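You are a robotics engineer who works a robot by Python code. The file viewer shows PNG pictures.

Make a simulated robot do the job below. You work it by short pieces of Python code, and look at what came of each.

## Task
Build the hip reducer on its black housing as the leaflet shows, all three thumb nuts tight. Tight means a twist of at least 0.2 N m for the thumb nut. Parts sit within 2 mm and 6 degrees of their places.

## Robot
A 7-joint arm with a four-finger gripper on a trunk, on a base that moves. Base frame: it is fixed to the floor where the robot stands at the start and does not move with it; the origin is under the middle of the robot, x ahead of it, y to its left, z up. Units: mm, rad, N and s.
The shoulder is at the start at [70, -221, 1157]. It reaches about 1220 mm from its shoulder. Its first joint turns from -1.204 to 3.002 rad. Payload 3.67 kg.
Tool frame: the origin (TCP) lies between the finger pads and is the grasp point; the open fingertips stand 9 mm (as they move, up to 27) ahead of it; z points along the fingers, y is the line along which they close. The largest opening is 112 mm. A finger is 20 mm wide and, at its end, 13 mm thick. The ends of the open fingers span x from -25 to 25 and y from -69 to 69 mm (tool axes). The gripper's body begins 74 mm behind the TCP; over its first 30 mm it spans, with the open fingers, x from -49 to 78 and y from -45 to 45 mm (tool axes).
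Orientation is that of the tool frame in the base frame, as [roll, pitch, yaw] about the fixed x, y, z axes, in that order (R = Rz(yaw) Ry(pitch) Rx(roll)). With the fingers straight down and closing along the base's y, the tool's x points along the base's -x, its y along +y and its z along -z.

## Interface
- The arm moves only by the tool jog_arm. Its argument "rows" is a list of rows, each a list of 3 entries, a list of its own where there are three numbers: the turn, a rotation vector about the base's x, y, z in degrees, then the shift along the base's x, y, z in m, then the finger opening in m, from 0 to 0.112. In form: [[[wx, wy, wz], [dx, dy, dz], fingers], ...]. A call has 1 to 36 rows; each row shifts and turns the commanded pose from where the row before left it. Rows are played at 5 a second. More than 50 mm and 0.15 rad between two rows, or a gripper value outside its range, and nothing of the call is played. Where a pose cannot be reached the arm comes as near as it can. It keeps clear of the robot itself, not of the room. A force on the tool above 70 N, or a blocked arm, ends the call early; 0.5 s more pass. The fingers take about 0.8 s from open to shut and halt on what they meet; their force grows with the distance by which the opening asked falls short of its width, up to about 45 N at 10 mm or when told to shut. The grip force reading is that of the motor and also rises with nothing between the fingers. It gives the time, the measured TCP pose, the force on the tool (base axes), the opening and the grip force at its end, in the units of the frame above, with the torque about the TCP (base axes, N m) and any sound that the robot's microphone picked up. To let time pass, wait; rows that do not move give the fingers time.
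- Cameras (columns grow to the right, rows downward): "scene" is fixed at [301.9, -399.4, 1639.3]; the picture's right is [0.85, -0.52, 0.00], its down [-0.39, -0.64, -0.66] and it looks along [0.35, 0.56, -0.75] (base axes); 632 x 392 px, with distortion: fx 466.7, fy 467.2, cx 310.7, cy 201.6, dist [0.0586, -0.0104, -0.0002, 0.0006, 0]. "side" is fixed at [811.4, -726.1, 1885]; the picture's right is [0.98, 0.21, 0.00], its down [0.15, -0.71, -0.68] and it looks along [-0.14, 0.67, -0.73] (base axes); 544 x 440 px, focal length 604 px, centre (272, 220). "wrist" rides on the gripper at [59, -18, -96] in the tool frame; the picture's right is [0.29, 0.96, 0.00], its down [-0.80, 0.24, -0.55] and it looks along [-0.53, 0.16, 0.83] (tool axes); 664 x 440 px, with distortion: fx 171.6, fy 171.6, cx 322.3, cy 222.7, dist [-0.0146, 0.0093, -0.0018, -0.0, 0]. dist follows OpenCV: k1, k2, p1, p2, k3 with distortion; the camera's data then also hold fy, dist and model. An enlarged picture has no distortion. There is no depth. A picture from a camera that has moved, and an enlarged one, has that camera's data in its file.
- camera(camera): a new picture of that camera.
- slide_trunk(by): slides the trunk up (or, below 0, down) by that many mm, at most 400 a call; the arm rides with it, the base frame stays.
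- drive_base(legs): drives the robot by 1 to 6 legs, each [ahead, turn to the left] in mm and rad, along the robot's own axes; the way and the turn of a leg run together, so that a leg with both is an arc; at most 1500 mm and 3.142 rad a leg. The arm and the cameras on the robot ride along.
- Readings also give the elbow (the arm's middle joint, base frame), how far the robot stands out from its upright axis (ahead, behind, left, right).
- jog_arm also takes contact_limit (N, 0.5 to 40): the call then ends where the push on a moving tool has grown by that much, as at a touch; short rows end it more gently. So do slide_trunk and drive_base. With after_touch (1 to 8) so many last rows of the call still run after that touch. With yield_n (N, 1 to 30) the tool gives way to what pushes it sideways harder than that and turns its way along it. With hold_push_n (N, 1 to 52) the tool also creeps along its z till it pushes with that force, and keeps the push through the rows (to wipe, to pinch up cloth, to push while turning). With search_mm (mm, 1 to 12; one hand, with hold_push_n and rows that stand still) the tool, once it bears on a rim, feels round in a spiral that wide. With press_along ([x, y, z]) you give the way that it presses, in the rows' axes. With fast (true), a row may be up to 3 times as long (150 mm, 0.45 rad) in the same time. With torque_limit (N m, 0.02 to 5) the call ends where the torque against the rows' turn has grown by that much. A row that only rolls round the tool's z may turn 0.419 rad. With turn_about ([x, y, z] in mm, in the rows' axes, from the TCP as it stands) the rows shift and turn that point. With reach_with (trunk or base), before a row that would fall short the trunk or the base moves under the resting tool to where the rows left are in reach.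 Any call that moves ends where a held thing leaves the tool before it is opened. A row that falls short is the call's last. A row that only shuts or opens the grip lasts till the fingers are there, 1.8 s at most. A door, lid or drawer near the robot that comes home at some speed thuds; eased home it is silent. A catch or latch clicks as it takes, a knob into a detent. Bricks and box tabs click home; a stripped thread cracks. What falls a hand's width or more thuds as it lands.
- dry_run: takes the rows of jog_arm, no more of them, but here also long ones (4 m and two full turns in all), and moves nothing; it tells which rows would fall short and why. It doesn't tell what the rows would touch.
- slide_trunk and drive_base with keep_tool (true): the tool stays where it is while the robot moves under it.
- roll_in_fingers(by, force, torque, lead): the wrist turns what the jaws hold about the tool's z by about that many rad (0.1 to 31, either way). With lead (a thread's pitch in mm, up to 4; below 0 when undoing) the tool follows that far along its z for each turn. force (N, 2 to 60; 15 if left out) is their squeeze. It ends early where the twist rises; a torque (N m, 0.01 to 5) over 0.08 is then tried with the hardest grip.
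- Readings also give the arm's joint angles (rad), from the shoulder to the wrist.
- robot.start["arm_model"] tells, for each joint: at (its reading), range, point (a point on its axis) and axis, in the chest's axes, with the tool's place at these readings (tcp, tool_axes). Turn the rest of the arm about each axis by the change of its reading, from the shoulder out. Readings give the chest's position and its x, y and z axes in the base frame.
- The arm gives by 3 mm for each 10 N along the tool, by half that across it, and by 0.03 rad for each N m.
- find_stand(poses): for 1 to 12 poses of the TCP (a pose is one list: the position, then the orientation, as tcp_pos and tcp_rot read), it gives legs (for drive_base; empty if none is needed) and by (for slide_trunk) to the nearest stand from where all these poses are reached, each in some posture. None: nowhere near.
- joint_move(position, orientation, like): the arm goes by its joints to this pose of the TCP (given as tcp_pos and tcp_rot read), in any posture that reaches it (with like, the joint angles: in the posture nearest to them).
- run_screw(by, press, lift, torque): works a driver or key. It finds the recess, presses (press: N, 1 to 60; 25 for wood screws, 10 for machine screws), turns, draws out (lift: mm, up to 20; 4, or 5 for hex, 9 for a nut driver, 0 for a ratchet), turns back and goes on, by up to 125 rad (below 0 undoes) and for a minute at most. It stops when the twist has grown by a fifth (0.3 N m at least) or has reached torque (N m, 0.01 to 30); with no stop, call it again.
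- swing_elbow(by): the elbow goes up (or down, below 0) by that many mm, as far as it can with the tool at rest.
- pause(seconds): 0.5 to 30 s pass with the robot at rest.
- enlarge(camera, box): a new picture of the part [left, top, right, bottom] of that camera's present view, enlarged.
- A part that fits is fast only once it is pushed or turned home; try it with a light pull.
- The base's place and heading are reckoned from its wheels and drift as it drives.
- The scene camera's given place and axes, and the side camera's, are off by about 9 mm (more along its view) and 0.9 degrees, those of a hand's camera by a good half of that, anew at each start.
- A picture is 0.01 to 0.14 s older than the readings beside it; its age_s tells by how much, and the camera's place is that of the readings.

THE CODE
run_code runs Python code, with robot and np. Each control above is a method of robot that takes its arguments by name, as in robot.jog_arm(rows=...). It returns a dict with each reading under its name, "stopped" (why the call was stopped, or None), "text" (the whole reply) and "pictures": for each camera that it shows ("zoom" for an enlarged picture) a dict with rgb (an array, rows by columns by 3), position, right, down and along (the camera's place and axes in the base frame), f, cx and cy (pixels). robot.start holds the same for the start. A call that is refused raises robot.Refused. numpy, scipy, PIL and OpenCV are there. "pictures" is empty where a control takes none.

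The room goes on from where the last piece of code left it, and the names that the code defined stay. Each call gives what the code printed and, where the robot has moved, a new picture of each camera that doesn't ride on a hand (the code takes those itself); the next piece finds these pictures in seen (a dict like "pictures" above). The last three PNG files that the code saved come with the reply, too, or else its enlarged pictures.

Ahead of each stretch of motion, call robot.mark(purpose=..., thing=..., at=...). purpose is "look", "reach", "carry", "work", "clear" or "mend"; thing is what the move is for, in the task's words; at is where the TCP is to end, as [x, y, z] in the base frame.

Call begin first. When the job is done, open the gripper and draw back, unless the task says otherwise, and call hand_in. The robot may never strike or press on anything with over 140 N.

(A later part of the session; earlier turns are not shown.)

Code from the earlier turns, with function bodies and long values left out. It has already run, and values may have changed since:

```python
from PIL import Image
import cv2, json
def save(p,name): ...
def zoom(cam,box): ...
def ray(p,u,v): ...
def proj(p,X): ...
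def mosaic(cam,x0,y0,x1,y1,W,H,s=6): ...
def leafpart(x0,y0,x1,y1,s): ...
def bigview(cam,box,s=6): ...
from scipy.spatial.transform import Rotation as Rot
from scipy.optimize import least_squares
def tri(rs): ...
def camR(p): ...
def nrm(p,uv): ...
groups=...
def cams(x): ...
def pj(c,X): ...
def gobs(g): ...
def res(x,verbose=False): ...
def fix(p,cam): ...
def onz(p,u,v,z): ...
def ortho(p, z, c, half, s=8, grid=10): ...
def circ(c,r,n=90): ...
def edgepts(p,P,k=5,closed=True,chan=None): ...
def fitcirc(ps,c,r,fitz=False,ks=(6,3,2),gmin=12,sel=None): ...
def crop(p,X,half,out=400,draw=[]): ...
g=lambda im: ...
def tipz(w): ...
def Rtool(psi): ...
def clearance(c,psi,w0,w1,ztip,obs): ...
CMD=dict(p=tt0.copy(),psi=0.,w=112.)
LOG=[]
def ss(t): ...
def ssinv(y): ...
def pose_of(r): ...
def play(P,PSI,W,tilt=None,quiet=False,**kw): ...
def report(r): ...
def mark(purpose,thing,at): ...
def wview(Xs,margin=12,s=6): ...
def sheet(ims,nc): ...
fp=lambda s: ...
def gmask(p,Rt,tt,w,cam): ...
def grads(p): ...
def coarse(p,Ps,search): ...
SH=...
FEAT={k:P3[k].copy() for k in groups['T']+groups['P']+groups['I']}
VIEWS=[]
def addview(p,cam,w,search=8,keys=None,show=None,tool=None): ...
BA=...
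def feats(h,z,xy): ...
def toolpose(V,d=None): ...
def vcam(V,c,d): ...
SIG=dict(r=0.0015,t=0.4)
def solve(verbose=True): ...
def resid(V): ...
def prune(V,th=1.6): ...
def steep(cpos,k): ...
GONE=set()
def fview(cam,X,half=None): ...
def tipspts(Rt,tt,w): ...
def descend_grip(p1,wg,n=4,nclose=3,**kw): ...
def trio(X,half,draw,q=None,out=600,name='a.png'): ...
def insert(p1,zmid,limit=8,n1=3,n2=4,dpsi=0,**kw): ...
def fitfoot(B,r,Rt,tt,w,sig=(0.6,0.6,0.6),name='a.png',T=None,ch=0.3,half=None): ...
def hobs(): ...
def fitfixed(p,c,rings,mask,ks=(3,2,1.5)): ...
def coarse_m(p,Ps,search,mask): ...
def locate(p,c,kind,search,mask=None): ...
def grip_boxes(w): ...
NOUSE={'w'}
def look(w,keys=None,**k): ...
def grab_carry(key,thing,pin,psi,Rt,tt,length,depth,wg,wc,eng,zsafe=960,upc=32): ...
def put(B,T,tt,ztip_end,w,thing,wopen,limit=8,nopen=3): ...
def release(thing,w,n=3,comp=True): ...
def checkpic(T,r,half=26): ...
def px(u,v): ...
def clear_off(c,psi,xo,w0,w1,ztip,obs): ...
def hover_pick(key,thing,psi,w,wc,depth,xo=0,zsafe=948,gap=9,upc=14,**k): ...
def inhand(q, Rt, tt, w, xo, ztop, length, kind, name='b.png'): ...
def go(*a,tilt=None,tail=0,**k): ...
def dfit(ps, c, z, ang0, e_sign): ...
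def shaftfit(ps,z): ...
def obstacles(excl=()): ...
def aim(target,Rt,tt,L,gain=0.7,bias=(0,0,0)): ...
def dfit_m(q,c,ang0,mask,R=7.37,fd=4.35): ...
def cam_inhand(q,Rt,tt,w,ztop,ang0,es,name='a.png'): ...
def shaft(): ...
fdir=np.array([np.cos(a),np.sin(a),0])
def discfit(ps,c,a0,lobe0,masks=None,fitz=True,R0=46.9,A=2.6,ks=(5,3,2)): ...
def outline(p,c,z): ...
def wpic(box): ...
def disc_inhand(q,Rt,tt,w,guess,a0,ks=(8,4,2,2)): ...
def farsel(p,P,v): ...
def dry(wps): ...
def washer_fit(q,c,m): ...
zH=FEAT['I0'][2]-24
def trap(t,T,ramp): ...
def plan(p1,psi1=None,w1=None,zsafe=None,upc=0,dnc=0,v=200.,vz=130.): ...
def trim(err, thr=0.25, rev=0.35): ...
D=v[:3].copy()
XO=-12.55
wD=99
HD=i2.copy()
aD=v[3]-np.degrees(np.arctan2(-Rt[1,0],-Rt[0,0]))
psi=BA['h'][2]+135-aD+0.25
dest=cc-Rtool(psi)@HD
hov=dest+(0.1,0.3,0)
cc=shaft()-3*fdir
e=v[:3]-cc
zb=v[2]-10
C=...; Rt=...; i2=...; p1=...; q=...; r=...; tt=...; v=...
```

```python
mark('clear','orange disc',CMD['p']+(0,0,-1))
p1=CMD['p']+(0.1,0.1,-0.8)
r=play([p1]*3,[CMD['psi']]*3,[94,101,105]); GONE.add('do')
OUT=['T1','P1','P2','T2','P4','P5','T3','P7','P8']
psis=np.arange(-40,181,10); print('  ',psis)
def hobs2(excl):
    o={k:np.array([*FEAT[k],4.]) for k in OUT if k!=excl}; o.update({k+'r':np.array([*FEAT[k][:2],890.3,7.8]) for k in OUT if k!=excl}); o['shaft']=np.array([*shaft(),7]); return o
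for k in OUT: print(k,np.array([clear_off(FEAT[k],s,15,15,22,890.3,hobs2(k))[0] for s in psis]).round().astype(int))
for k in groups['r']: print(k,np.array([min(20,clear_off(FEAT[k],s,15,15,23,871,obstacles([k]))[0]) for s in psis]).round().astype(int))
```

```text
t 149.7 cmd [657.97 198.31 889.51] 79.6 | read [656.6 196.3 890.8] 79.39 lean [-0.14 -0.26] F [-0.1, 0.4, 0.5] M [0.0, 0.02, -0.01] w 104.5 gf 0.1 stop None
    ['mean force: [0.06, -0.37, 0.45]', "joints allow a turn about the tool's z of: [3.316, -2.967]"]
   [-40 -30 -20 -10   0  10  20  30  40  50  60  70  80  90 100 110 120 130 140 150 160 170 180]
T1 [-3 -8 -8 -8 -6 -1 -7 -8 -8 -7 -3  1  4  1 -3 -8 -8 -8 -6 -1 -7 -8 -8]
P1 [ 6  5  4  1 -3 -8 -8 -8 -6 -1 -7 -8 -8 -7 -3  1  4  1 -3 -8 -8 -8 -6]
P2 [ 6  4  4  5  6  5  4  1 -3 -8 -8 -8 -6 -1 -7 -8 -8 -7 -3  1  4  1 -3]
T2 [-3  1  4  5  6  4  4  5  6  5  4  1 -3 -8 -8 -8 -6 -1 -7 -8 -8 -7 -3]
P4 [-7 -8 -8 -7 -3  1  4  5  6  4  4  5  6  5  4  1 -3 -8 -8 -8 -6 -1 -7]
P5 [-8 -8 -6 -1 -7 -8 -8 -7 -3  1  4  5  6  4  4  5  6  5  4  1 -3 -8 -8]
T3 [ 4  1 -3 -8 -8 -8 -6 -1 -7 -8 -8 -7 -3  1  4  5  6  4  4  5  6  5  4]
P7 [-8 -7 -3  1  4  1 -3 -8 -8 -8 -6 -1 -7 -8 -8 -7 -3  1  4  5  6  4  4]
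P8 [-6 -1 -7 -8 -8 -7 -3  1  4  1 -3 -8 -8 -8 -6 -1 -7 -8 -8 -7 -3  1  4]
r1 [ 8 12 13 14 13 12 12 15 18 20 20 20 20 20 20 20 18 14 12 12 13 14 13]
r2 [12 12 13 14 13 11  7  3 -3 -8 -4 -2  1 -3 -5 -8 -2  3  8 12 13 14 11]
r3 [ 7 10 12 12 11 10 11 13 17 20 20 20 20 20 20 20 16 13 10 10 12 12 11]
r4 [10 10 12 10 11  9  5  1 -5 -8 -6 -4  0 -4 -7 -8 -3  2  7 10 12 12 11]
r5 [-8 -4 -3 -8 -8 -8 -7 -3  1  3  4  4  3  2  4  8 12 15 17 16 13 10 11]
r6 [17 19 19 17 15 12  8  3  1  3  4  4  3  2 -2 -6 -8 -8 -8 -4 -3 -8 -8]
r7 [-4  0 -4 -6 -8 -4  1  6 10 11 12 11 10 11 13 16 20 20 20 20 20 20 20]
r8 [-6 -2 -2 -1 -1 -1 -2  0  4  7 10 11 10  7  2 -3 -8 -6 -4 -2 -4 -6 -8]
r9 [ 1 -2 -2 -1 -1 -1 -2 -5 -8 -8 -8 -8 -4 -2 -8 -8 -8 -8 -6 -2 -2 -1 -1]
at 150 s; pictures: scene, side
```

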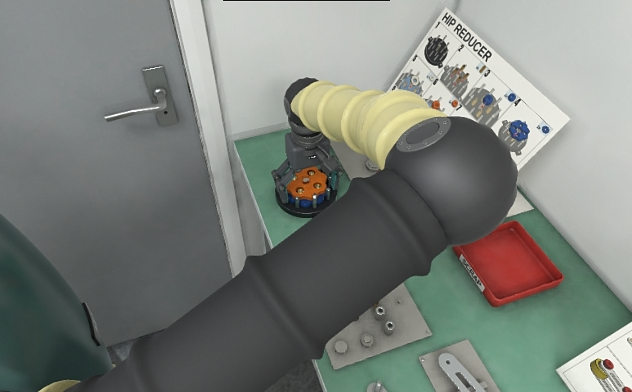

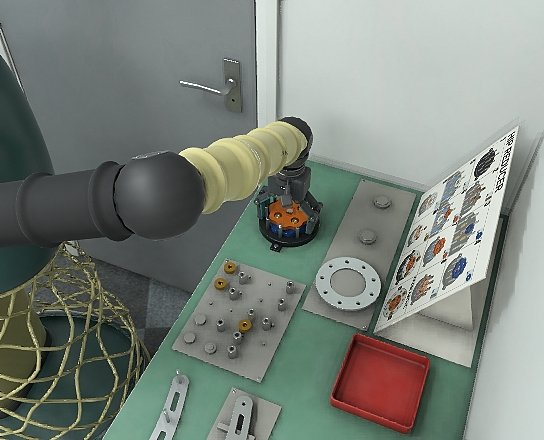

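```python
GONE|=set(groups['I'])
def roller_inhand(q,Rt,tt,w,x0,ztop,name='b.png'):
    m=gmask(q,Rt,tt,w,'wrist'); gx,gy=grads(q); best=(-1,0)
    for x_ in np.arange(x0-3,x0+3.01,0.1):
        c=tt+Rt@np.array([x_,0,ztop]); sc=0;cnt=0
        for r_,dz in SH['r']:
            uv=proj(q,circ(c+(0,0,dz),r_,48)); t=np.roll(uv,-1,0)-np.roll(uv,1,0); t/=np.linalg.norm(t,axis=1)[:,None]; u=np.round(uv).astype(int)
            g=np.linalg.norm(gx[u[:,1],u[:,0]]*t[:,1:]-gy[u[:,1],u[:,0]]*t[:,:1],axis=1); ok=m[u[:,1],u[:,0]]==0; sc+=np.sqrt(np.minimum(g,25))[ok].sum(); cnt+=ok.sum()
        if sc/(cnt+3)>best[0]: best=(sc/(cnt+3),x_)
    c=tt+Rt@np.array([best[1],0,ztop]); o=fitfixed(q,c,SH['r'],m,ks=(2.5,2))
    if o is not None: c=np.array([*o[0],c[2]])
    return Rt.T@(c-tt)
def fetch_roller(key,thing,psi,pin,psi2,upc=14,zs=940):
    Rt,tt,q=hover_pick(key,thing,psi,23.5,15.6,7.5,xo=15,zsafe=zs,gap=7,upc=upc,tail=3,quiet=True)
    r=LOG[-1][1]
    if r['stopped'] or np.abs(r['force']).max()>3.5: report(r); print('CHECK HOVER'); return
    b=FEAT[key].copy()
    r=descend_grip(aim(b-(0,0,7.8),Rt,tt,(15,0,tipz(15.6)),gain=0.55),8.5,n=3,quiet=True); GONE.add(key)
    print('grip',r['width'],r['grasp_force'],r['force'],r['stopped'])
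    if r['stopped'] or abs(r['width']-15.6)>1.2 or abs(r['force'][2])>4: print('CHECK GRIP'); return
    Rt,tt,q=look(r['width'],groups['r']+groups['n']); zt_=(Rt.T@(b-tt))[2]-0.3
    top=roller_inhand(q,Rt,tt,r['width'],15,zt_); foot=top+(0,0,26); print('top in tool',top)
    im0=crop(q,tt+Rt@(top+(0,0,10)),20,400,[circ(tt+Rt@(top+(0,0,.3)),7.8,20),circ(tt+Rt@(foot-(0,0,.3)),7.8,20)])
    dest=FEAT[pin]-Rtool(psi2)@foot
    end=dest.copy(); end[2]=FEAT['I0'][2]+2.3+tipz(15.6); mark('carry',thing,end)
    r=go(dest+(0,0,3.5),psi2,zsafe=961,upc=29,dnc=9,tail=3,quiet=True)
    if r['stopped']: report(r); print('CHECK CARRY'); return
    Rt,tt,q=look(r['width'],[k for k in OUT if k!=pin])
    top2=roller_inhand(q,Rt,tt,r['width'],top[0],top[2]); print('top again',top2)
    B=tt+Rt@foot; print('foot-pin',B-FEAT[pin])
    dr=[circ(B+(0,0,.3),7.8,20),circ(FEAT[pin],3,10)]
    ims=[im0,crop(q,tt+Rt@(top+(0,0,10)),20,400,dr+[circ(tt+Rt@(top+(0,0,.3)),7.8,20)])]+[crop(fview(c,B),B,20,400,dr) for c in('scene','side')]
    Image.fromarray(np.hstack(ims)).save('a.png')
    return dict(Rt=Rt,tt=tt,B=B,foot=foot,pin=pin,thing=thing,moved=np.linalg.norm(top2-top),w=r['width'])
ST=fetch_roller('r1','first roller',80,'T1',79.6,upc=36,zs=945)
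```

```text
n 7 rms 0.51 tool [701.66  27.71 914.  ] -cmd [ 1.25 -2.02  1.56] rot err [-0.34  0.27 -0.46] | vis-read [-0.03 -0.03 -0.  ] [0.44 0.15 0.79]
tip-b [ 1.04 -2.14  8.66]
grip 16.2 28.2 [0.3, -0.3, 0.3] None
n 7 rms 0.16 tool [700.49  28.84 897.68] -cmd [ 0.56 -2.12  1.  ] rot err [-0.36  0.18 -0.47] | vis-read [-0.    0.03 -0.08] [0.79 0.68 0.25]
top in tool [14.55 -0.14 18.49]
n 3 rms 0.48 tool [651.5  164.21 955.34] -cmd [ 0.15 -1.5   1.16] rot err [-0.01  0.18  0.02] | vis-read [ 0.01  0.02 -0.02] [ 0.56 -0.52  0.14]
top again [14.43 -0.04 18.49]
foot-pin [ 0.04 -1.51  4.66]
at 158 s; pictures: scene, side, a.png
```

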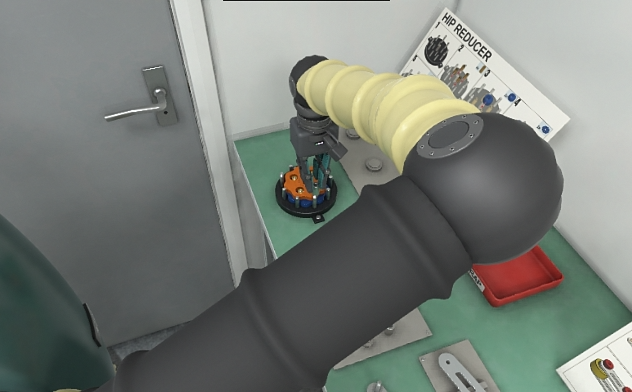

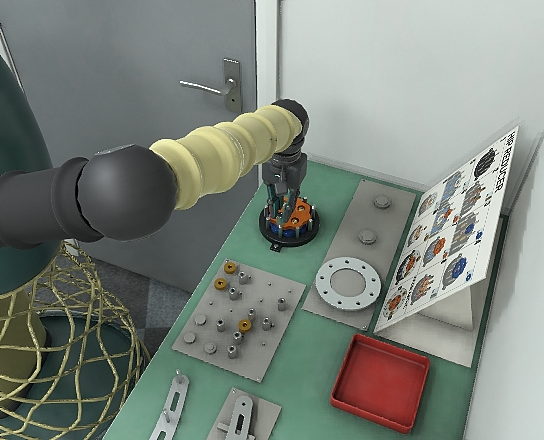

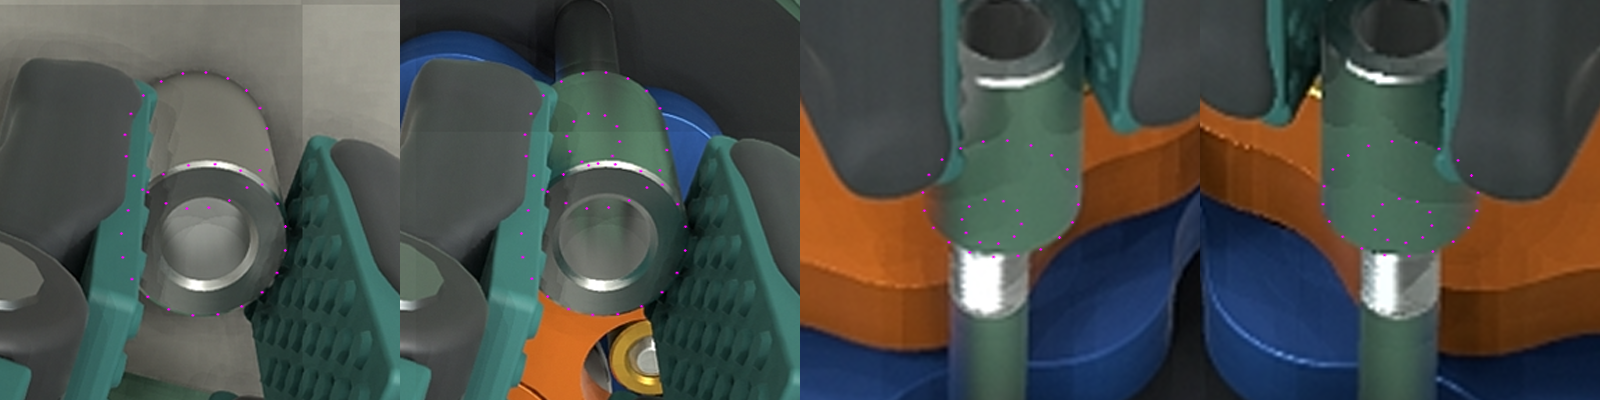

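```python
def seated(pin,name='b.png'):
    p=wpic((270,130,420,260)); X=FEAT[pin].copy(); X[2]=FEAT['I0'][2]+2.0
    # compare the roller's rim with the pin's top, in the same picture
    m=gmask(p,p['Rt'],p['tt'],LOG[-1][1]['width'],'wrist')
    Image.fromarray(np.hstack([crop(p,X,20,400,[circ(X,7.8,20),circ(FEAT[pin],3,12)])]+[crop(fview(c,X),X-(0,0,6),24,400,[circ(X,7.8,20),circ(X-(0,0,26),7.8,20)]) for c in('scene','side')])).save(name)
def place_roller(ST,name='b.png'):
    pin=ST['pin']; tt=ST['tt']; B=ST['B']; e=B-FEAT[pin]
    if np.hypot(*e[:2])>3.5 or ST['moved']>0.8: print('CHECK AIM'); return False
    dz=FEAT['I0'][2]+2.6-(tt[2]-tipz(ST['w'])); p1=CMD['p']+np.r_[trim(e,0.3,0.3),dz]
    r=insert(p1,CMD['p'][2]-max(1.0,e[2]-1.0),7,n1=2,n2=int(np.ceil((abs(dz)-e[2])/4.8)),quiet=True)
    print('insert',r['force'],r['stopped'],r['tcp_pos'])
    if r['stopped'] or abs(r['force'][2])>4: report(r); print('CHECK INSERT'); seated(pin,name); return False
    mark('clear',ST['thing'],CMD['p']); r=play([CMD['p']]*2,[CMD['psi']]*2,[17,21.5],quiet=True); print('open',r['width'],r['force'])
    seated(pin,name); return True
ok=place_roller(ST,'a.png')
```

```text
insert [-0.5, -0.1, 0.7] None [653.0, 165.0, 917.7]
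open 21.1 [0.1, -0.4, 1.1]
at 161 s; pictures: scene, side, a.png
```

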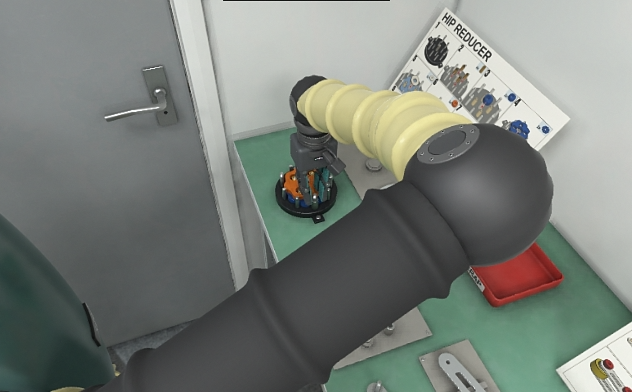

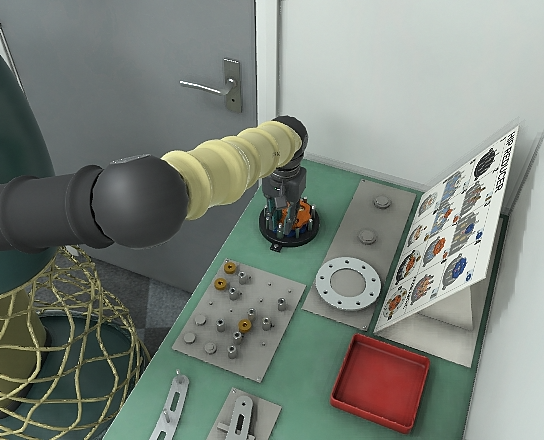

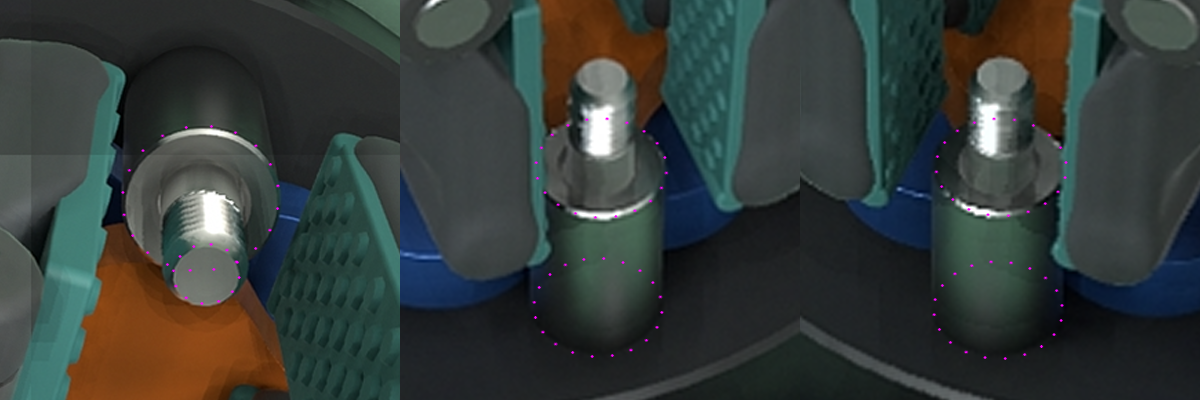

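```python
CMD['p']=CMD['p']+np.array([0.3,-1.5,1.0])
def do_roller(key,thing,psi,pin,psi2):
    print('clearance',[round(clear_off(FEAT[key],s,15,15,23.5,871,obstacles([key]))[0],1) for s in(psi-5,psi,psi+5)])
    if clear_off(FEAT[key],psi,15,15,23.5,871,obstacles([key]))[0]<4: print('TOO TIGHT'); return
    ST=fetch_roller(key,thing,psi,pin,psi2,upc=21,zs=943)
    globals()['ST']=ST
    if ST is None: return
    a=np.array(Image.open('a.png'))
    ok=place_roller(ST,'b.png')
    import os
    if os.path.exists('b.png') and (ok or True):
        b=np.array(Image.open('b.png'))
        if b.shape[0]==400: Image.fromarray(cv2.resize(np.hstack([a[:,400:],b]),None,fx=0.7,fy=0.7,interpolation=cv2.INTER_AREA)).save('a.png'); os.remove('b.png')
    return ok
ok=do_roller('r8','second roller',72,'P5',80)
```

```text
clearance [np.float64(11.4), np.float64(10.3), np.float64(10.3)]
n 4 rms 0.19 tool [ 624.51 -112.73  911.67] -cmd [-0.76 -1.31 -0.8 ] rot err [0.13 0.23 0.15] | vis-read [ 0.01 -0.01  0.06] [-0.06  0.44 -0.04]
tip-b [-0.83 -1.23  6.21]
grip 15.9 28.3 [-0.3, -0.5, 0.9] None
n 2 rms 0.07 tool [ 626.09 -111.12  897.18] -cmd [ 0.33 -0.35 -0.93] rot err [-0.04  0.   -0.37] | vis-read [-0.   -0.01  0.03] [ 1.21 -0.39 -0.28]
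top in tool [15.3   0.   17.88]
n 7 rms 0.26 tool [652.36 275.05 943.94] -cmd [-0.26  0.28  0.46] rot err [-0.06  0.15 -0.45] | vis-read [-0.    0.    0.05] [-0.34  0.26 -0.62]
top again [15.48 -0.21 17.88]
foot-pin [-0.52  0.27  3.98]
insert [0.1, -0.6, 0.7] None [652.0, 275.7, 917.0]
open 21.6 [0.2, 0.8, 1.4]
at 174 s; pictures: scene, side, a.png
```

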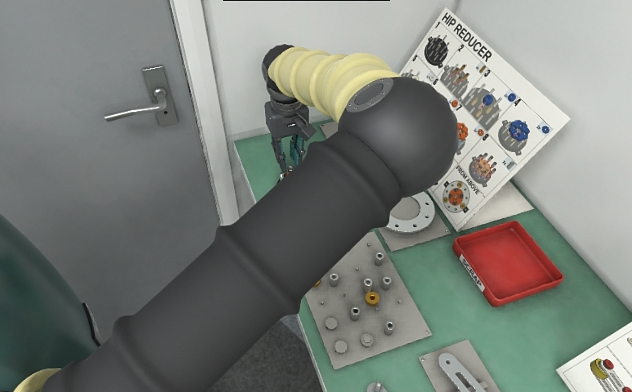

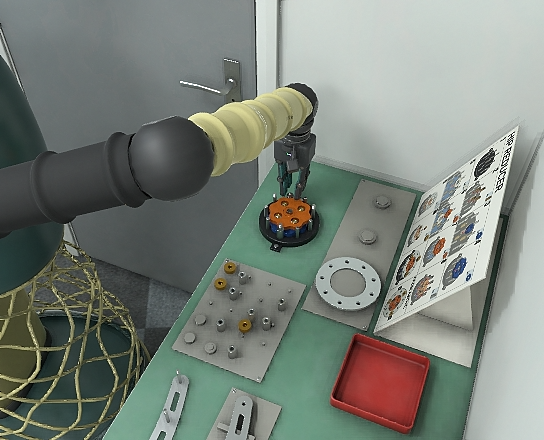

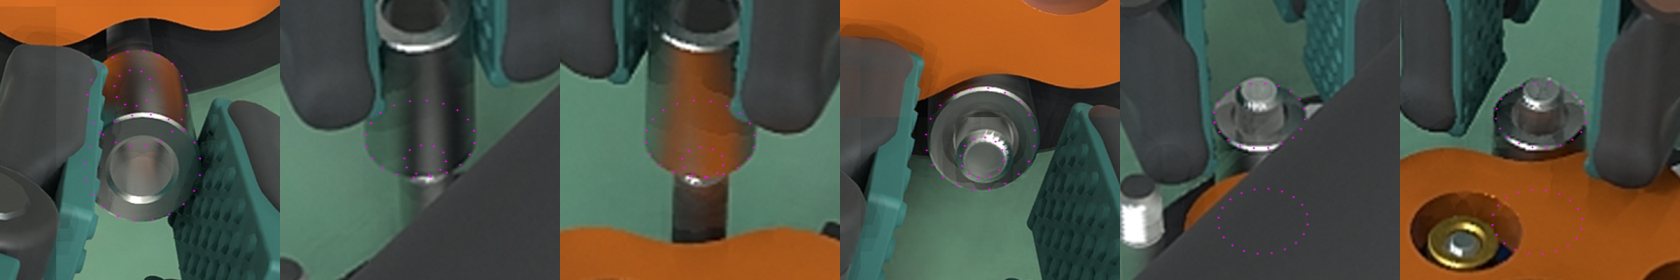

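```python
print(len(VIEWS))
solve_all=solve
print(BA['h'],BA['z'],BA['cam'][12:])
def solve(verbose=False):
    V=VIEWS[-1]; ks=list(V['ob'])
    if not ks: V['d']=np.zeros(6); return
    X=np.array([FEAT[k] for k in ks]); O=np.array([V['ob'][k] for k in ks])
    def f(d):
        e=((pj(vcam(V,BA['cam'],d),X)-O)*V['f']).ravel()/0.5
        return np.r_[e/(1+(e/2)**2)**0.25,d[:3]/SIG['r'],d[3:]/SIG['t']]
    V['d']=least_squares(f,np.zeros(6),x_scale=[1e-3]*3+[1]*3).x
ok=do_roller('r7','third roller',110,'T3',115)
```

```text
49
[ 658.96  205.43 -100.61   55.     29.07] [906.24 896.1  888.07 876.94 879.06 868.15 862.84 864.58 871.31 867.13] [ 0.01 -0.    0.    9.32 -4.21 -9.86]
clearance [np.float64(27.5), np.float64(25.7), np.float64(24.7)]
n 6 rms 0.73 tool [575.03 -90.04 913.06] -cmd [-1.34  0.18  0.56] rot err [-0.13  0.1  -0.36] | vis-read [ 0.03 -0.07 -0.06] [-0.1  -0.15  0.19]
tip-b [-1.47  0.08  7.58]
grip 16.0 29.2 [-1.0, 0.3, 0.2] None
n 5 rms 0.53 tool [577.29 -89.95 897.11] -cmd [ 0.05  0.27 -0.27] rot err [-0.04  0.09 -0.34] | vis-read [ 0.   -0.04 -0.2 ] [-0.06  0.33  0.75]
top in tool [14.8   0.   17.75]
n 8 rms 0.29 tool [610.67 254.53 952.95] -cmd [-0.28 -0.11 -0.55] rot err [-0.14 -0.14 -0.23] | vis-read [-0.09 -0.04  0.03] [ 0.63 -0.32 -0.23]
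top again [14.74 -0.25 17.75]
foot-pin [-0.22 -0.25  3.  ]
insert [-0.7, 0.0, 0.6] None [611.7, 255.3, 918.7]
open 20.9 [1.2, 0.7, 0.4]
at 188 s; pictures: scene, side, a.png
```

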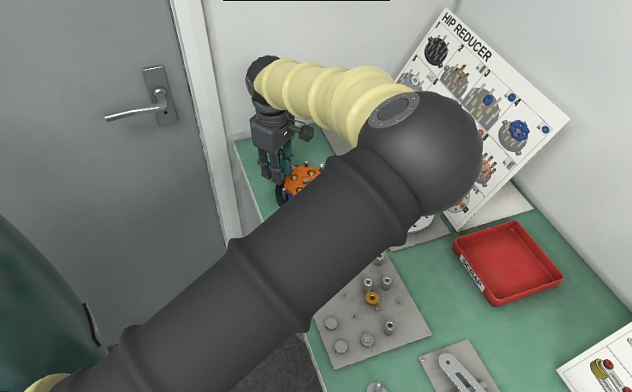

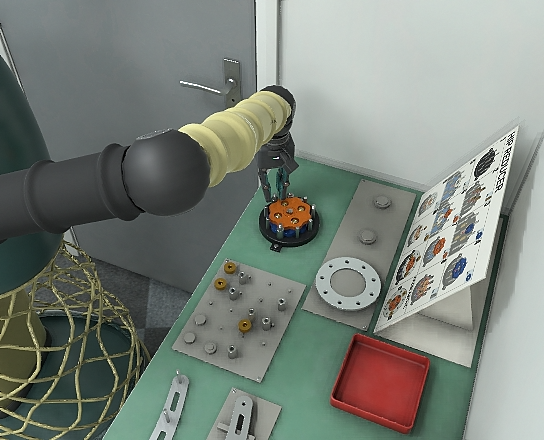

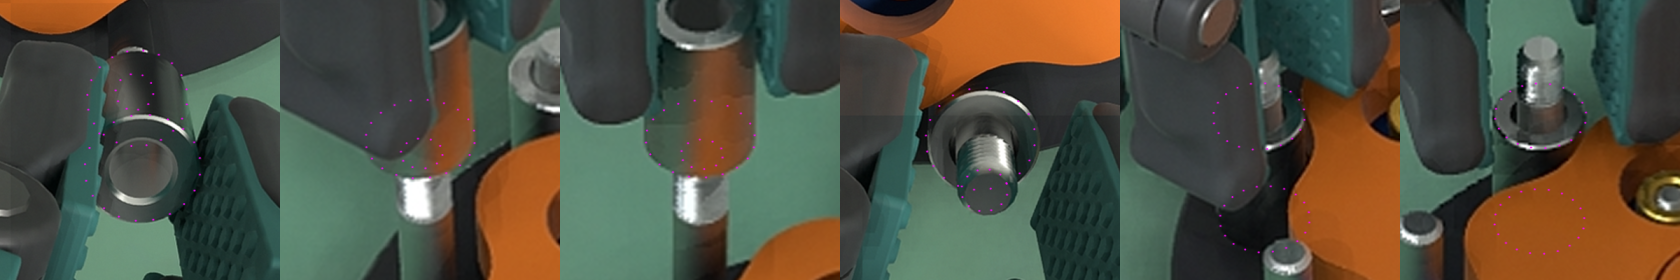

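```python
ok=do_roller('r5','fourth roller',120,'P1',119.7)
```

```text
clearance [np.float64(9.7), np.float64(11.6), np.float64(13.4)]
n 5 rms 0.54 tool [625.76 -53.53 912.46] -cmd [-2.07  0.47 -0.05] rot err [ 0.24  0.01 -0.36] | vis-read [ 0.05 -0.07 -0.02] [ 0.52 -0.39  0.06]
tip-b [-2.16  0.53  6.9 ]
grip 15.8 28.6 [-1.0, -0.1, 1.4] None
n 3 rms 0.2 tool [628.27 -53.47 897.91] -cmd [-0.78  0.85  0.13] rot err [ 0.14  0.19 -0.45] | vis-read [ 0.03 -0.02  0.01] [0.27 0.4  0.77]
top in tool [15.3   0.05 18.5 ]
n 2 rms 0.07 tool [677.2  170.72 943.3 ] -cmd [-1.22 -0.09 -0.8 ] rot err [-0.15 -0.19  0.01] | vis-read [ 0.01 -0.01  0.02] [0.57 0.27 0.26]
top again [15.46 -0.19 18.5 ]
foot-pin [-1.07 -0.21  2.76]
insert [-0.8, -0.9, 0.0] None [677.7, 172.0, 917.6]
open 21.4 [0.0, 0.1, 0.3]
at 199 s; pictures: scene, side, a.png
```

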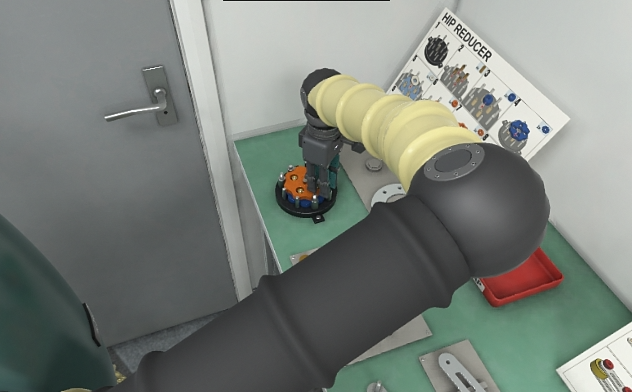

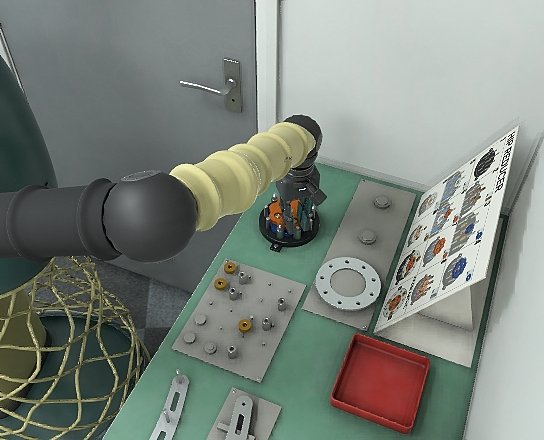

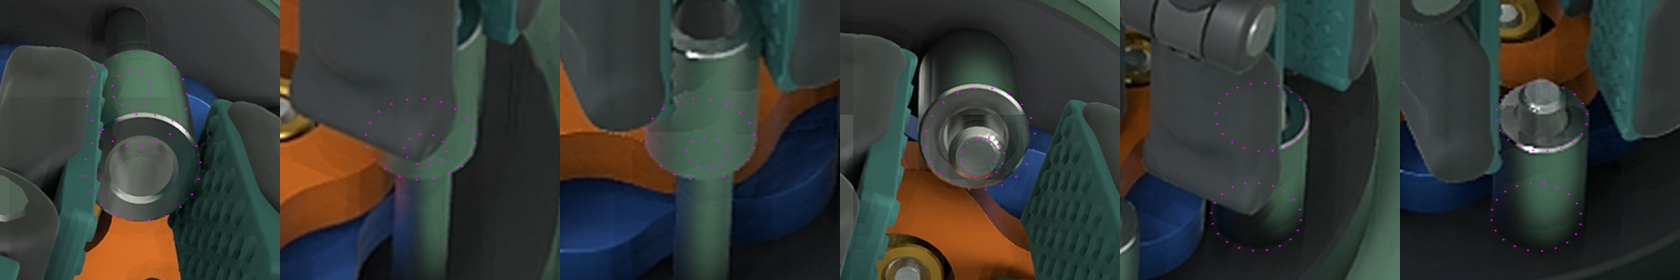

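```python
ok=do_roller('r9','fifth roller',95,'P4',78)
```

```text
clearance [np.float64(35.9), np.float64(36.5), np.float64(37.8)]
n 1 rms 0.17 tool [ 616.25 -142.9   913.64] -cmd [-0.84 -0.47  1.14] rot err [-0.06  0.06 -0.2 ] | vis-read [-0.01 -0.02  0.01] [ 1.52 -1.52 -0.84]
tip-b [-0.92 -0.5   8.15]
grip 16.1 25.2 [0.6, -0.1, 0.1] None
Traceback (most recent call last):
  File "code19", line 24, in look
    solve(False); prune(V); Rt,tt=toolpose(V); ks,e=resid(V)
                  ~~~~~^^^
  File "code19", line 6, in prune
    ks,e=resid(V); n=np.linalg.norm(e,axis=1)
         ~~~~~^^^
  File "code19", line 3, in resid
    ks=list(V['ob']); e=(pj(vcam(V,BA['cam'],V['d']),np.array([FEAT[k] for k in ks]))-np.array([V['ob'][k] for k in ks]))*V['f']; return ks,e
                         ~~^^^^^^^^^^^^^^^^^^^^^^^^^^^^^^^^^^^^^^^^^^^^^^^^^^^^^^^^^^
  File "code9", line 22, in pj
    Y=(np.asarray(X)-c[1])@c[0]; return Y[...,:2]/Y[...,2:]
       ~~~~~~~~~~~~~^~~~~
ValueError: operands could not be broadcast together with shapes (0,) (3,)
at 205 s; pictures: scene, side, 1202_zoom.png, 1203_zoom.png, 1204_zoom.png
```

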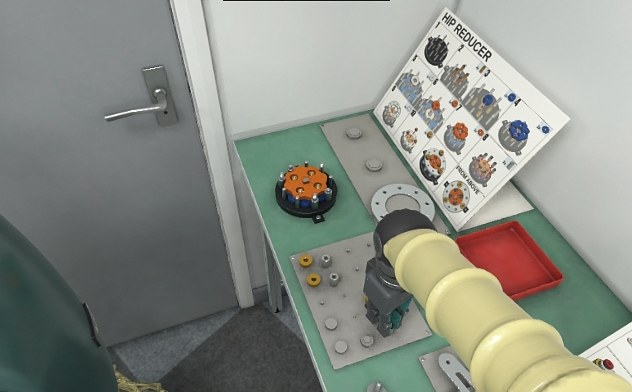

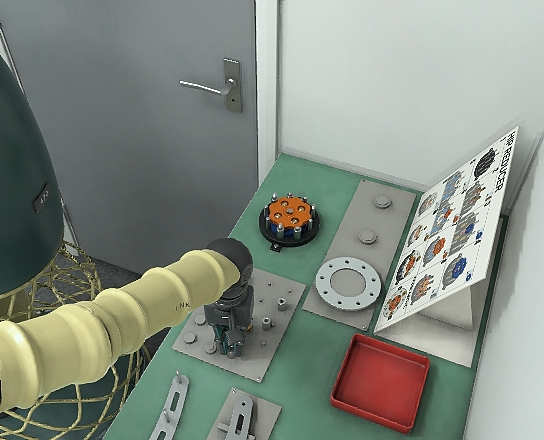

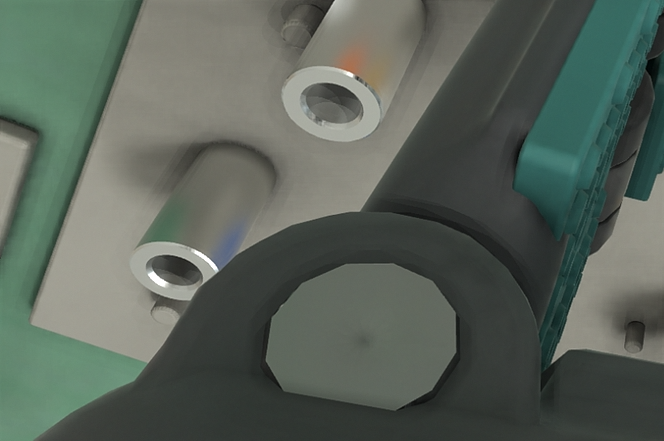

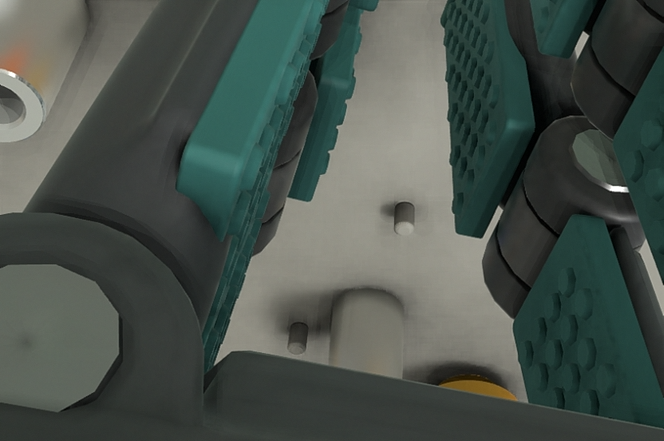

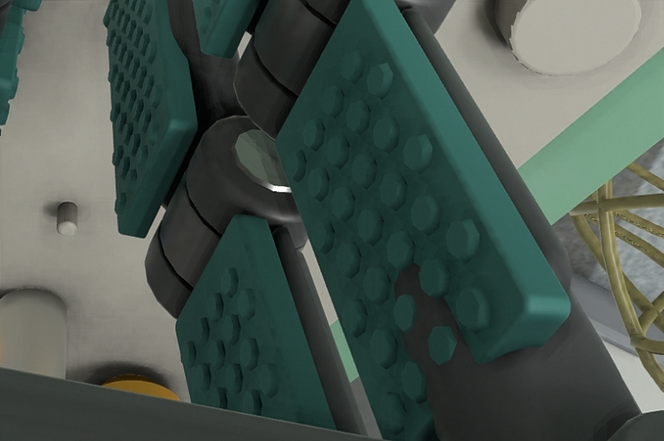

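```python
VIEWS.pop()
def look(w,keys=None,search=14,show=None,box=None):
    p0=fix(robot.camera(camera='wrist')['pictures']['wrist'],'wrist')
    ks=[k for k in (keys or FEAT) if k not in GONE and k not in NOUSE and steep(p0['position'],k)]
    uv=np.zeros((0,2))
    if ks:
        X=np.array([FEAT[k] for k in ks]); uv=proj(p0,X); ok=(uv[:,0]>0)&(uv[:,0]<664)&(uv[:,1]>0)&(uv[:,1]<300)&((X-p0['position'])@p0['along']>20)
        ks=[k for k,o in zip(ks,ok) if o]; uv=uv[ok]
    uv=np.vstack([uv,[[290,170],[390,270]]])
    if box is None: lo=np.clip(uv.min(0)-28,0,None); hi=np.minimum(uv.max(0)+28,[664,440]); box=[int(lo[0]),int(lo[1]),int(hi[0]),int(hi[1])]
    p=bigview('wrist',list(box))
    if ks: V,ims=addview(p,'wrist',w,search,ks,show)
    else: V=dict(cam='wrist',ob={},f=p['f'],R=camR(p),t=np.array(p['position'],float)); VIEWS.append(V)
    V['d']=np.zeros(6); V['cmd']=dict(CMD); rms=0
    if V['ob']: solve(False); prune(V); rms=np.sqrt((resid(V)[1]**2).mean()).round(2)
    else: V['d'][3:]=0.5*(np.array(LOG[-1][1]['tcp_pos'])-toolpose(V)[1])
    Rt,tt=toolpose(V); rv=np.degrees(Rot.from_matrix(Rt@Rtool(CMD['psi']).T).as_rotvec())
    print('n',len(V['ob']),'rms',rms,'tool',tt,'-cmd',tt-CMD['p'],'rot err',rv,'| vis-read',V['d'][3:])
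    q=fix(p,'wrist'); R,t=vcam(V,BA['cam'],V['d']); q.update(position=t,right=R[:,0],down=R[:,1],along=R[:,2],Rt=Rt,tt=tt)
    return Rt,tt,q
def carry_roller(key,thing,pin,psi2):
    r=LOG[-1][1]; b=FEAT[key].copy()
    Rt,tt,q=look(r['width'],groups['r']+groups['n']); zt_=(Rt.T@(b-tt))[2]-0.3
    top=roller_inhand(q,Rt,tt,r['width'],15,zt_); foot=top+(0,0,26); print('top in tool',top)
    im0=crop(q,tt+Rt@(top+(0,0,10)),20,400,[circ(tt+Rt@(top+(0,0,.3)),7.8,20),circ(tt+Rt@(foot-(0,0,.3)),7.8,20)])
    dest=FEAT[pin]-Rtool(psi2)@foot
    end=dest.copy(); end[2]=FEAT['I0'][2]+2.3+tipz(15.6); mark('carry',thing,end)
    r=go(dest+(0.3,0,4.0),psi2,zsafe=961,upc=29,dnc=9,tail=3,quiet=True)
    if r['stopped']: report(r); print('CHECK CARRY'); return
    Rt,tt,q=look(r['width'],[k for k in OUT if k!=pin])
    top2=roller_inhand(q,Rt,tt,r['width'],top[0],top[2]); print('top again',top2)
    B=tt+Rt@foot; print('foot-pin',B-FEAT[pin])
    dr=[circ(B+(0,0,.3),7.8,20),circ(FEAT[pin],3,10)]
    ims=[im0,crop(q,tt+Rt@(top+(0,0,10)),20,400,dr+[circ(tt+Rt@(top+(0,0,.3)),7.8,20)])]+[crop(fview(c,B),B,20,400,dr) for c in('scene','side')]
    Image.fromarray(np.hstack(ims)).save('a.png')
    return dict(Rt=Rt,tt=tt,B=B,foot=foot,pin=pin,thing=thing,moved=np.linalg.norm(top2-top),w=r['width'])
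def fetch_roller(key,thing,psi,pin,psi2,upc=14,zs=940):
    Rt,tt,q=hover_pick(key,thing,psi,23.5,15.6,7.5,xo=15,zsafe=zs,gap=7,upc=upc,tail=3,quiet=True)
    r=LOG[-1][1]
    if r['stopped'] or np.abs(r['force']).max()>3.5: report(r); print('CHECK HOVER'); return
    b=FEAT[key].copy()
    r=descend_grip(aim(b-(0,0,7.8),Rt,tt,(15,0,tipz(15.6)),gain=0.55),8.5,n=3,quiet=True); GONE.add(key)
    print('grip',r['width'],r['grasp_force'],r['force'],r['stopped'])
    if r['stopped'] or abs(r['width']-15.6)>1.2 or abs(r['force'][2])>4: print('CHECK GRIP'); return
    return carry_roller(key,thing,pin,psi2)
import os
def finish(ST):
    a=np.array(Image.open('a.png')); ok=place_roller(ST,'b.png')
    if os.path.exists('b.png'):
        b=np.array(Image.open('b.png'))
        if b.shape[0]==400: Image.fromarray(cv2.resize(np.hstack([a[:,400:],b]),None,fx=0.7,fy=0.7,interpolation=cv2.INTER_AREA)).save('a.png'); os.remove('b.png')
    return ok
ST=carry_roller('r9','fifth roller','P4',78)
if ST: ok=finish(ST)
```

```text
n 0 rms 0 tool [ 616.01 -142.25  897.41] -cmd [-1.62 -0.12  0.34] rot err [-0.    0.03 -0.22] | vis-read [0.19 0.35 0.39]
top in tool [14.71 -0.09 18.05]
n 7 rms 0.21 tool [689.7  266.11 944.69] -cmd [-0.54 -1.07  0.55] rot err [-0.08  0.34 -0.2 ] | vis-read [-1.19  0.65 -0.11]
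top again [14.56 -0.04 18.05]
foot-pin [-0.55 -1.12  4.59]
insert [3.7, -1.6, 0.5] None [690.5, 267.8, 916.6]
open 21.5 [-0.6, 0.5, 1.5]
at 212 s; pictures: scene, side, a.png
```

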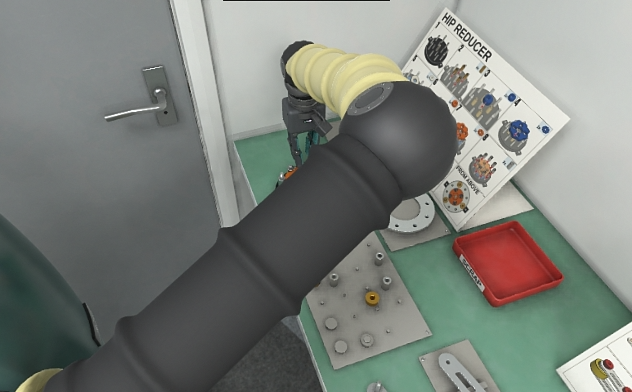

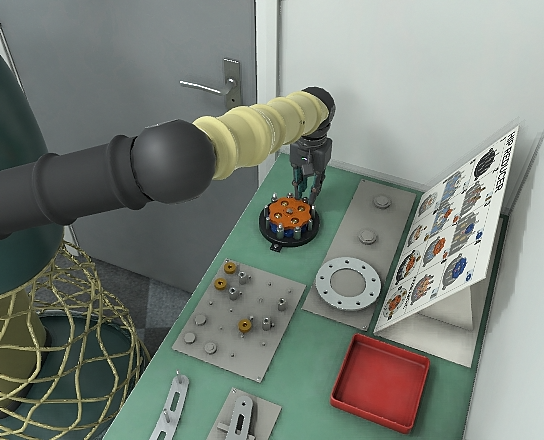

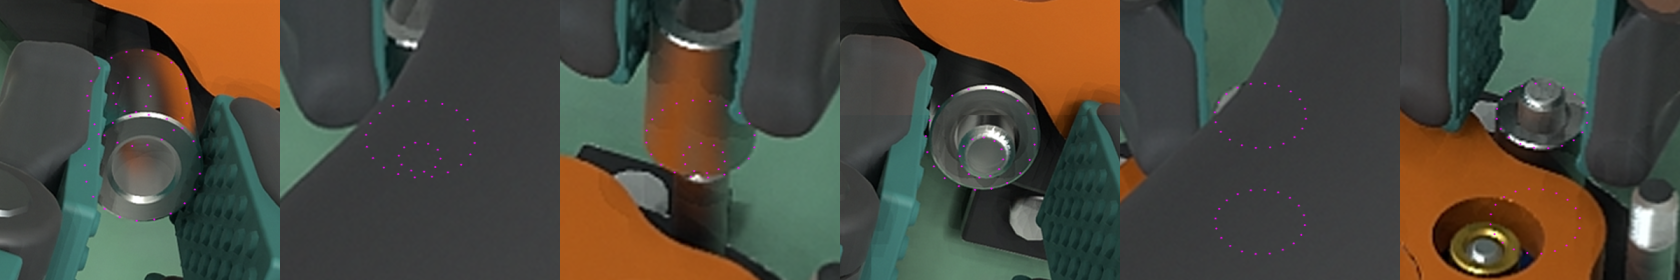

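```python
ok=do_roller('r3','sixth roller',52,'P8',39.6)
```

```text
clearance [np.float64(20.0), np.float64(21.9), np.float64(23.4)]
n 5 rms 0.43 tool [603.96  30.18 911.23] -cmd [-0.08  0.06 -1.28] rot err [-0.03  0.21 -0.41] | vis-read [ 0.75 -0.13  0.34]
tip-b [-0.26  0.12  5.76]
grip 16.1 27.7 [0.4, 0.0, 1.1] None
n 4 rms 0.26 tool [603.7   29.63 898.48] -cmd [-0.57 -0.4   0.12] rot err [ 0.06  0.33 -0.43] | vis-read [-0.01 -0.73 -0.23]
top in tool [14.88 -0.18 19.16]
n 1 rms 0.08 tool [627.79 180.05 946.14] -cmd [-0.32 -0.1   0.88] rot err [-0.11  0.04 -0.15] | vis-read [-0.67  0.21 -0.24]
top again [14.56 -0.21 19.16]
foot-pin [-0.08 -0.16  4.91]
insert [-3.0, -2.2, 1.6] stopped in row 7: the force on the tool changed by as much as was asked; the commanded pose now lies on the row's line, as far along as the tool got [628.3, 180.3, 929.3]
t 222.7 cmd [628.11 180.15 916.27] 39.6 | read [628.3 180.3 929.3] 39.57 lean [-0.3  -0.36] F [-3.0, -2.2, 1.6] M [-0.11, 0.04, 0.01] w 16.1 gf 27.0 stop stopped in row 7: the force on the tool changed by as much as was asked; the commanded pose now lies on the row's line, as far along as the tool got
    ["joints allow a turn about the tool's z of: [2.269, -3.84]", "stopped in row 7: the force on the tool changed by as much as was asked; the commanded pose now lies on the row's line, as far along as the tool got"]
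CHECK INSERT
at 223 s; pictures: scene, side, a.png
```

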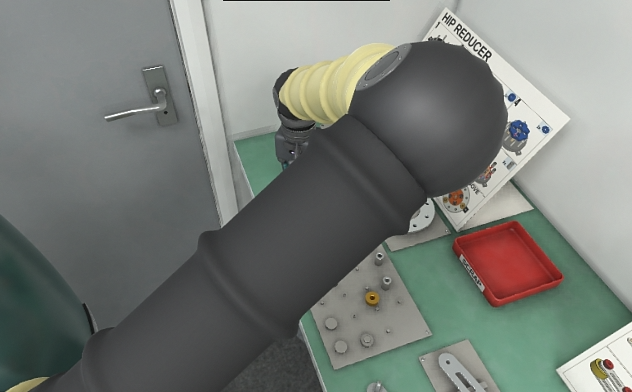

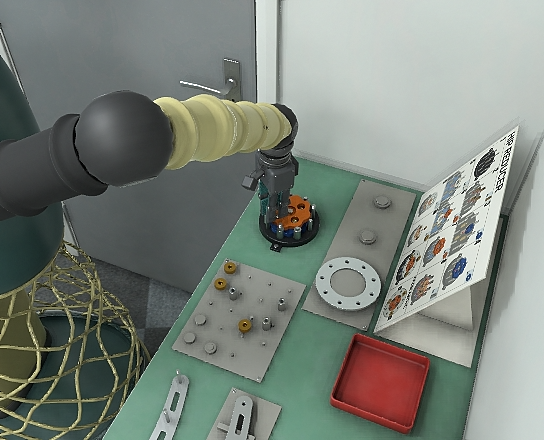

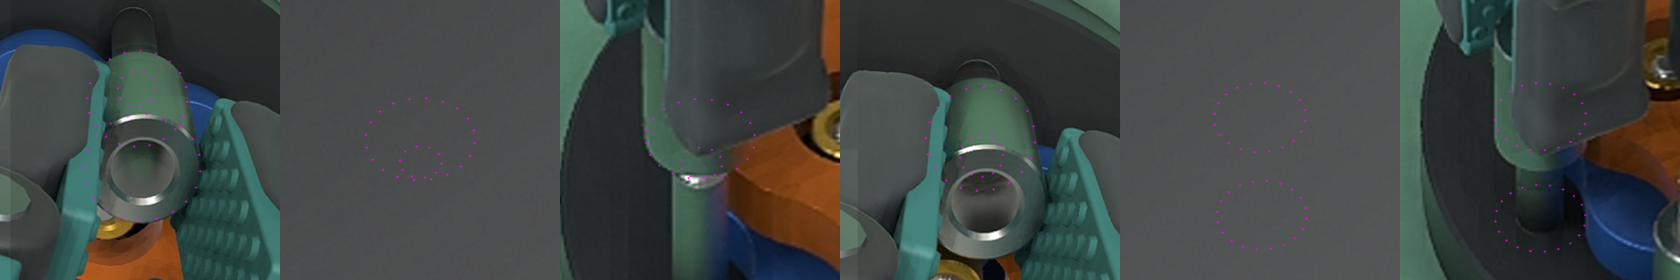

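```python
Rt,tt,q=look(16.1,[k for k in OUT if k!='P8']); foot=ST['foot']
top2=roller_inhand(q,Rt,tt,16.1,foot[0],foot[2]-26); print(top2,'foot-pin',tt+Rt@foot-FEAT['P8'])
CMD['p'][2]=tt[2]-0.6
p1=CMD['p']+np.array([-0.5,-0.4,FEAT['I0'][2]+2.6-(tt[2]-tipz(16))])
r=insert(p1,CMD['p'][2]-0.5,8,n1=1,n2=3)
if not r['stopped'] and abs(r['force'][2])<4:
    mark('clear','sixth roller',CMD['p']); r=play([CMD['p']]*2,[CMD['psi']]*2,[17,21.5])
seated('P8','a.png')
```

```text
n 0 rms 0 tool [628.24 180.49 929.43] -cmd [ 0.13  0.34 13.16] rot err [-0.34  0.24 -0.15] | vis-read [ 0.06 -0.19 -0.13]
[14.8  -0.16 19.16] foot-pin [  0.21   0.1  -11.73]
t 223.8 cmd [627.61 179.75 916.54] 39.6 | read [627.1 179.9 928.4] 39.4 lean [-0.14 -0.38] F [-0.5, -0.6, 0.4] M [-0.02, 0.09, -0.03] w 16.1 gf 27.3 stop stopped in row 3: the force on the tool changed by as much as was asked; the commanded pose now lies on the row's line, as far along as the tool got
    ["joints allow a turn about the tool's z of: [2.269, -3.84]", "stopped in row 3: the force on the tool changed by as much as was asked; the commanded pose now lies on the row's line, as far along as the tool got"]
at 224 s; pictures: scene, side, a.png
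```

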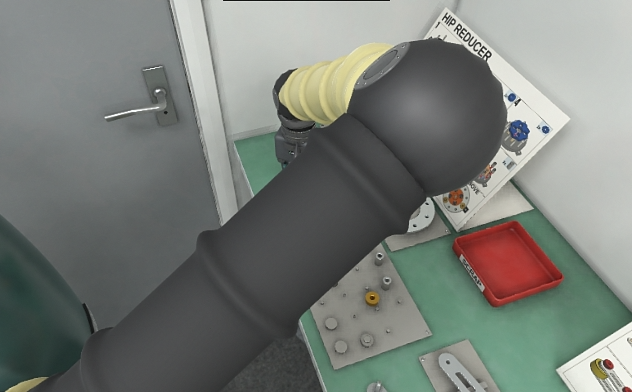

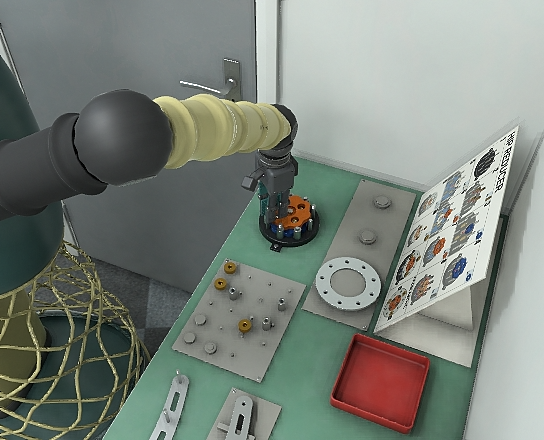

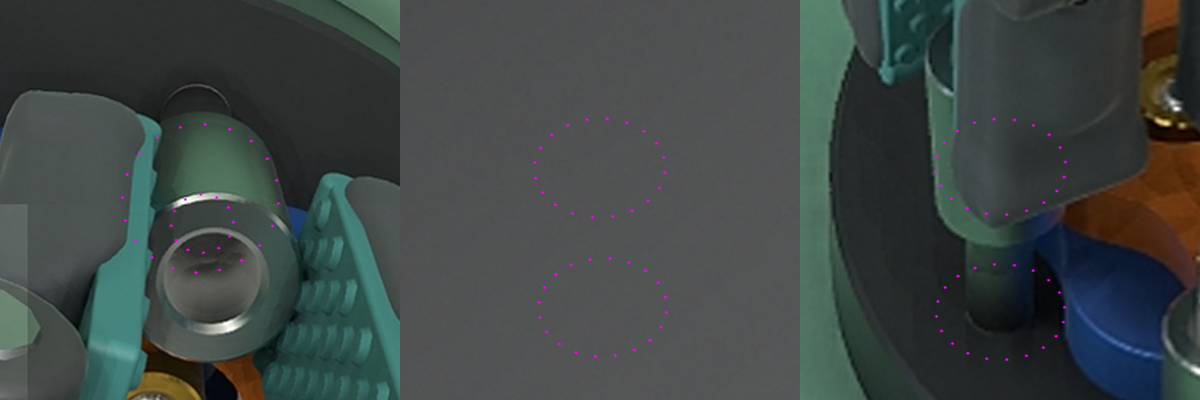

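```python
CMD['p'][2]=LOG[-1][1]['tcp_pos'][2]-0.6
mark('clear','sixth roller',CMD['p']); p1=CMD['p']+(0.4,0.3,0)
r=play([p1]*3,[CMD['psi']]*3,[14,17.5,21.5]); seated('P8','a.png')
```

```text
t 224.8 cmd [628.01 180.05 927.8 ] 39.6 | read [629.2 180.9 930.9] 39.57 lean [-0.31  0.01] F [-0.2, -0.1, 0.3] M [0.0, 0.01, -0.02] w 21.1 gf 0.0 stop None
    ['mean force: [-0.2, 0.03, -0.3]', "joints allow a turn about the tool's z of: [2.269, -3.84]"]
at 225 s; pictures: scene, side, a.png
```

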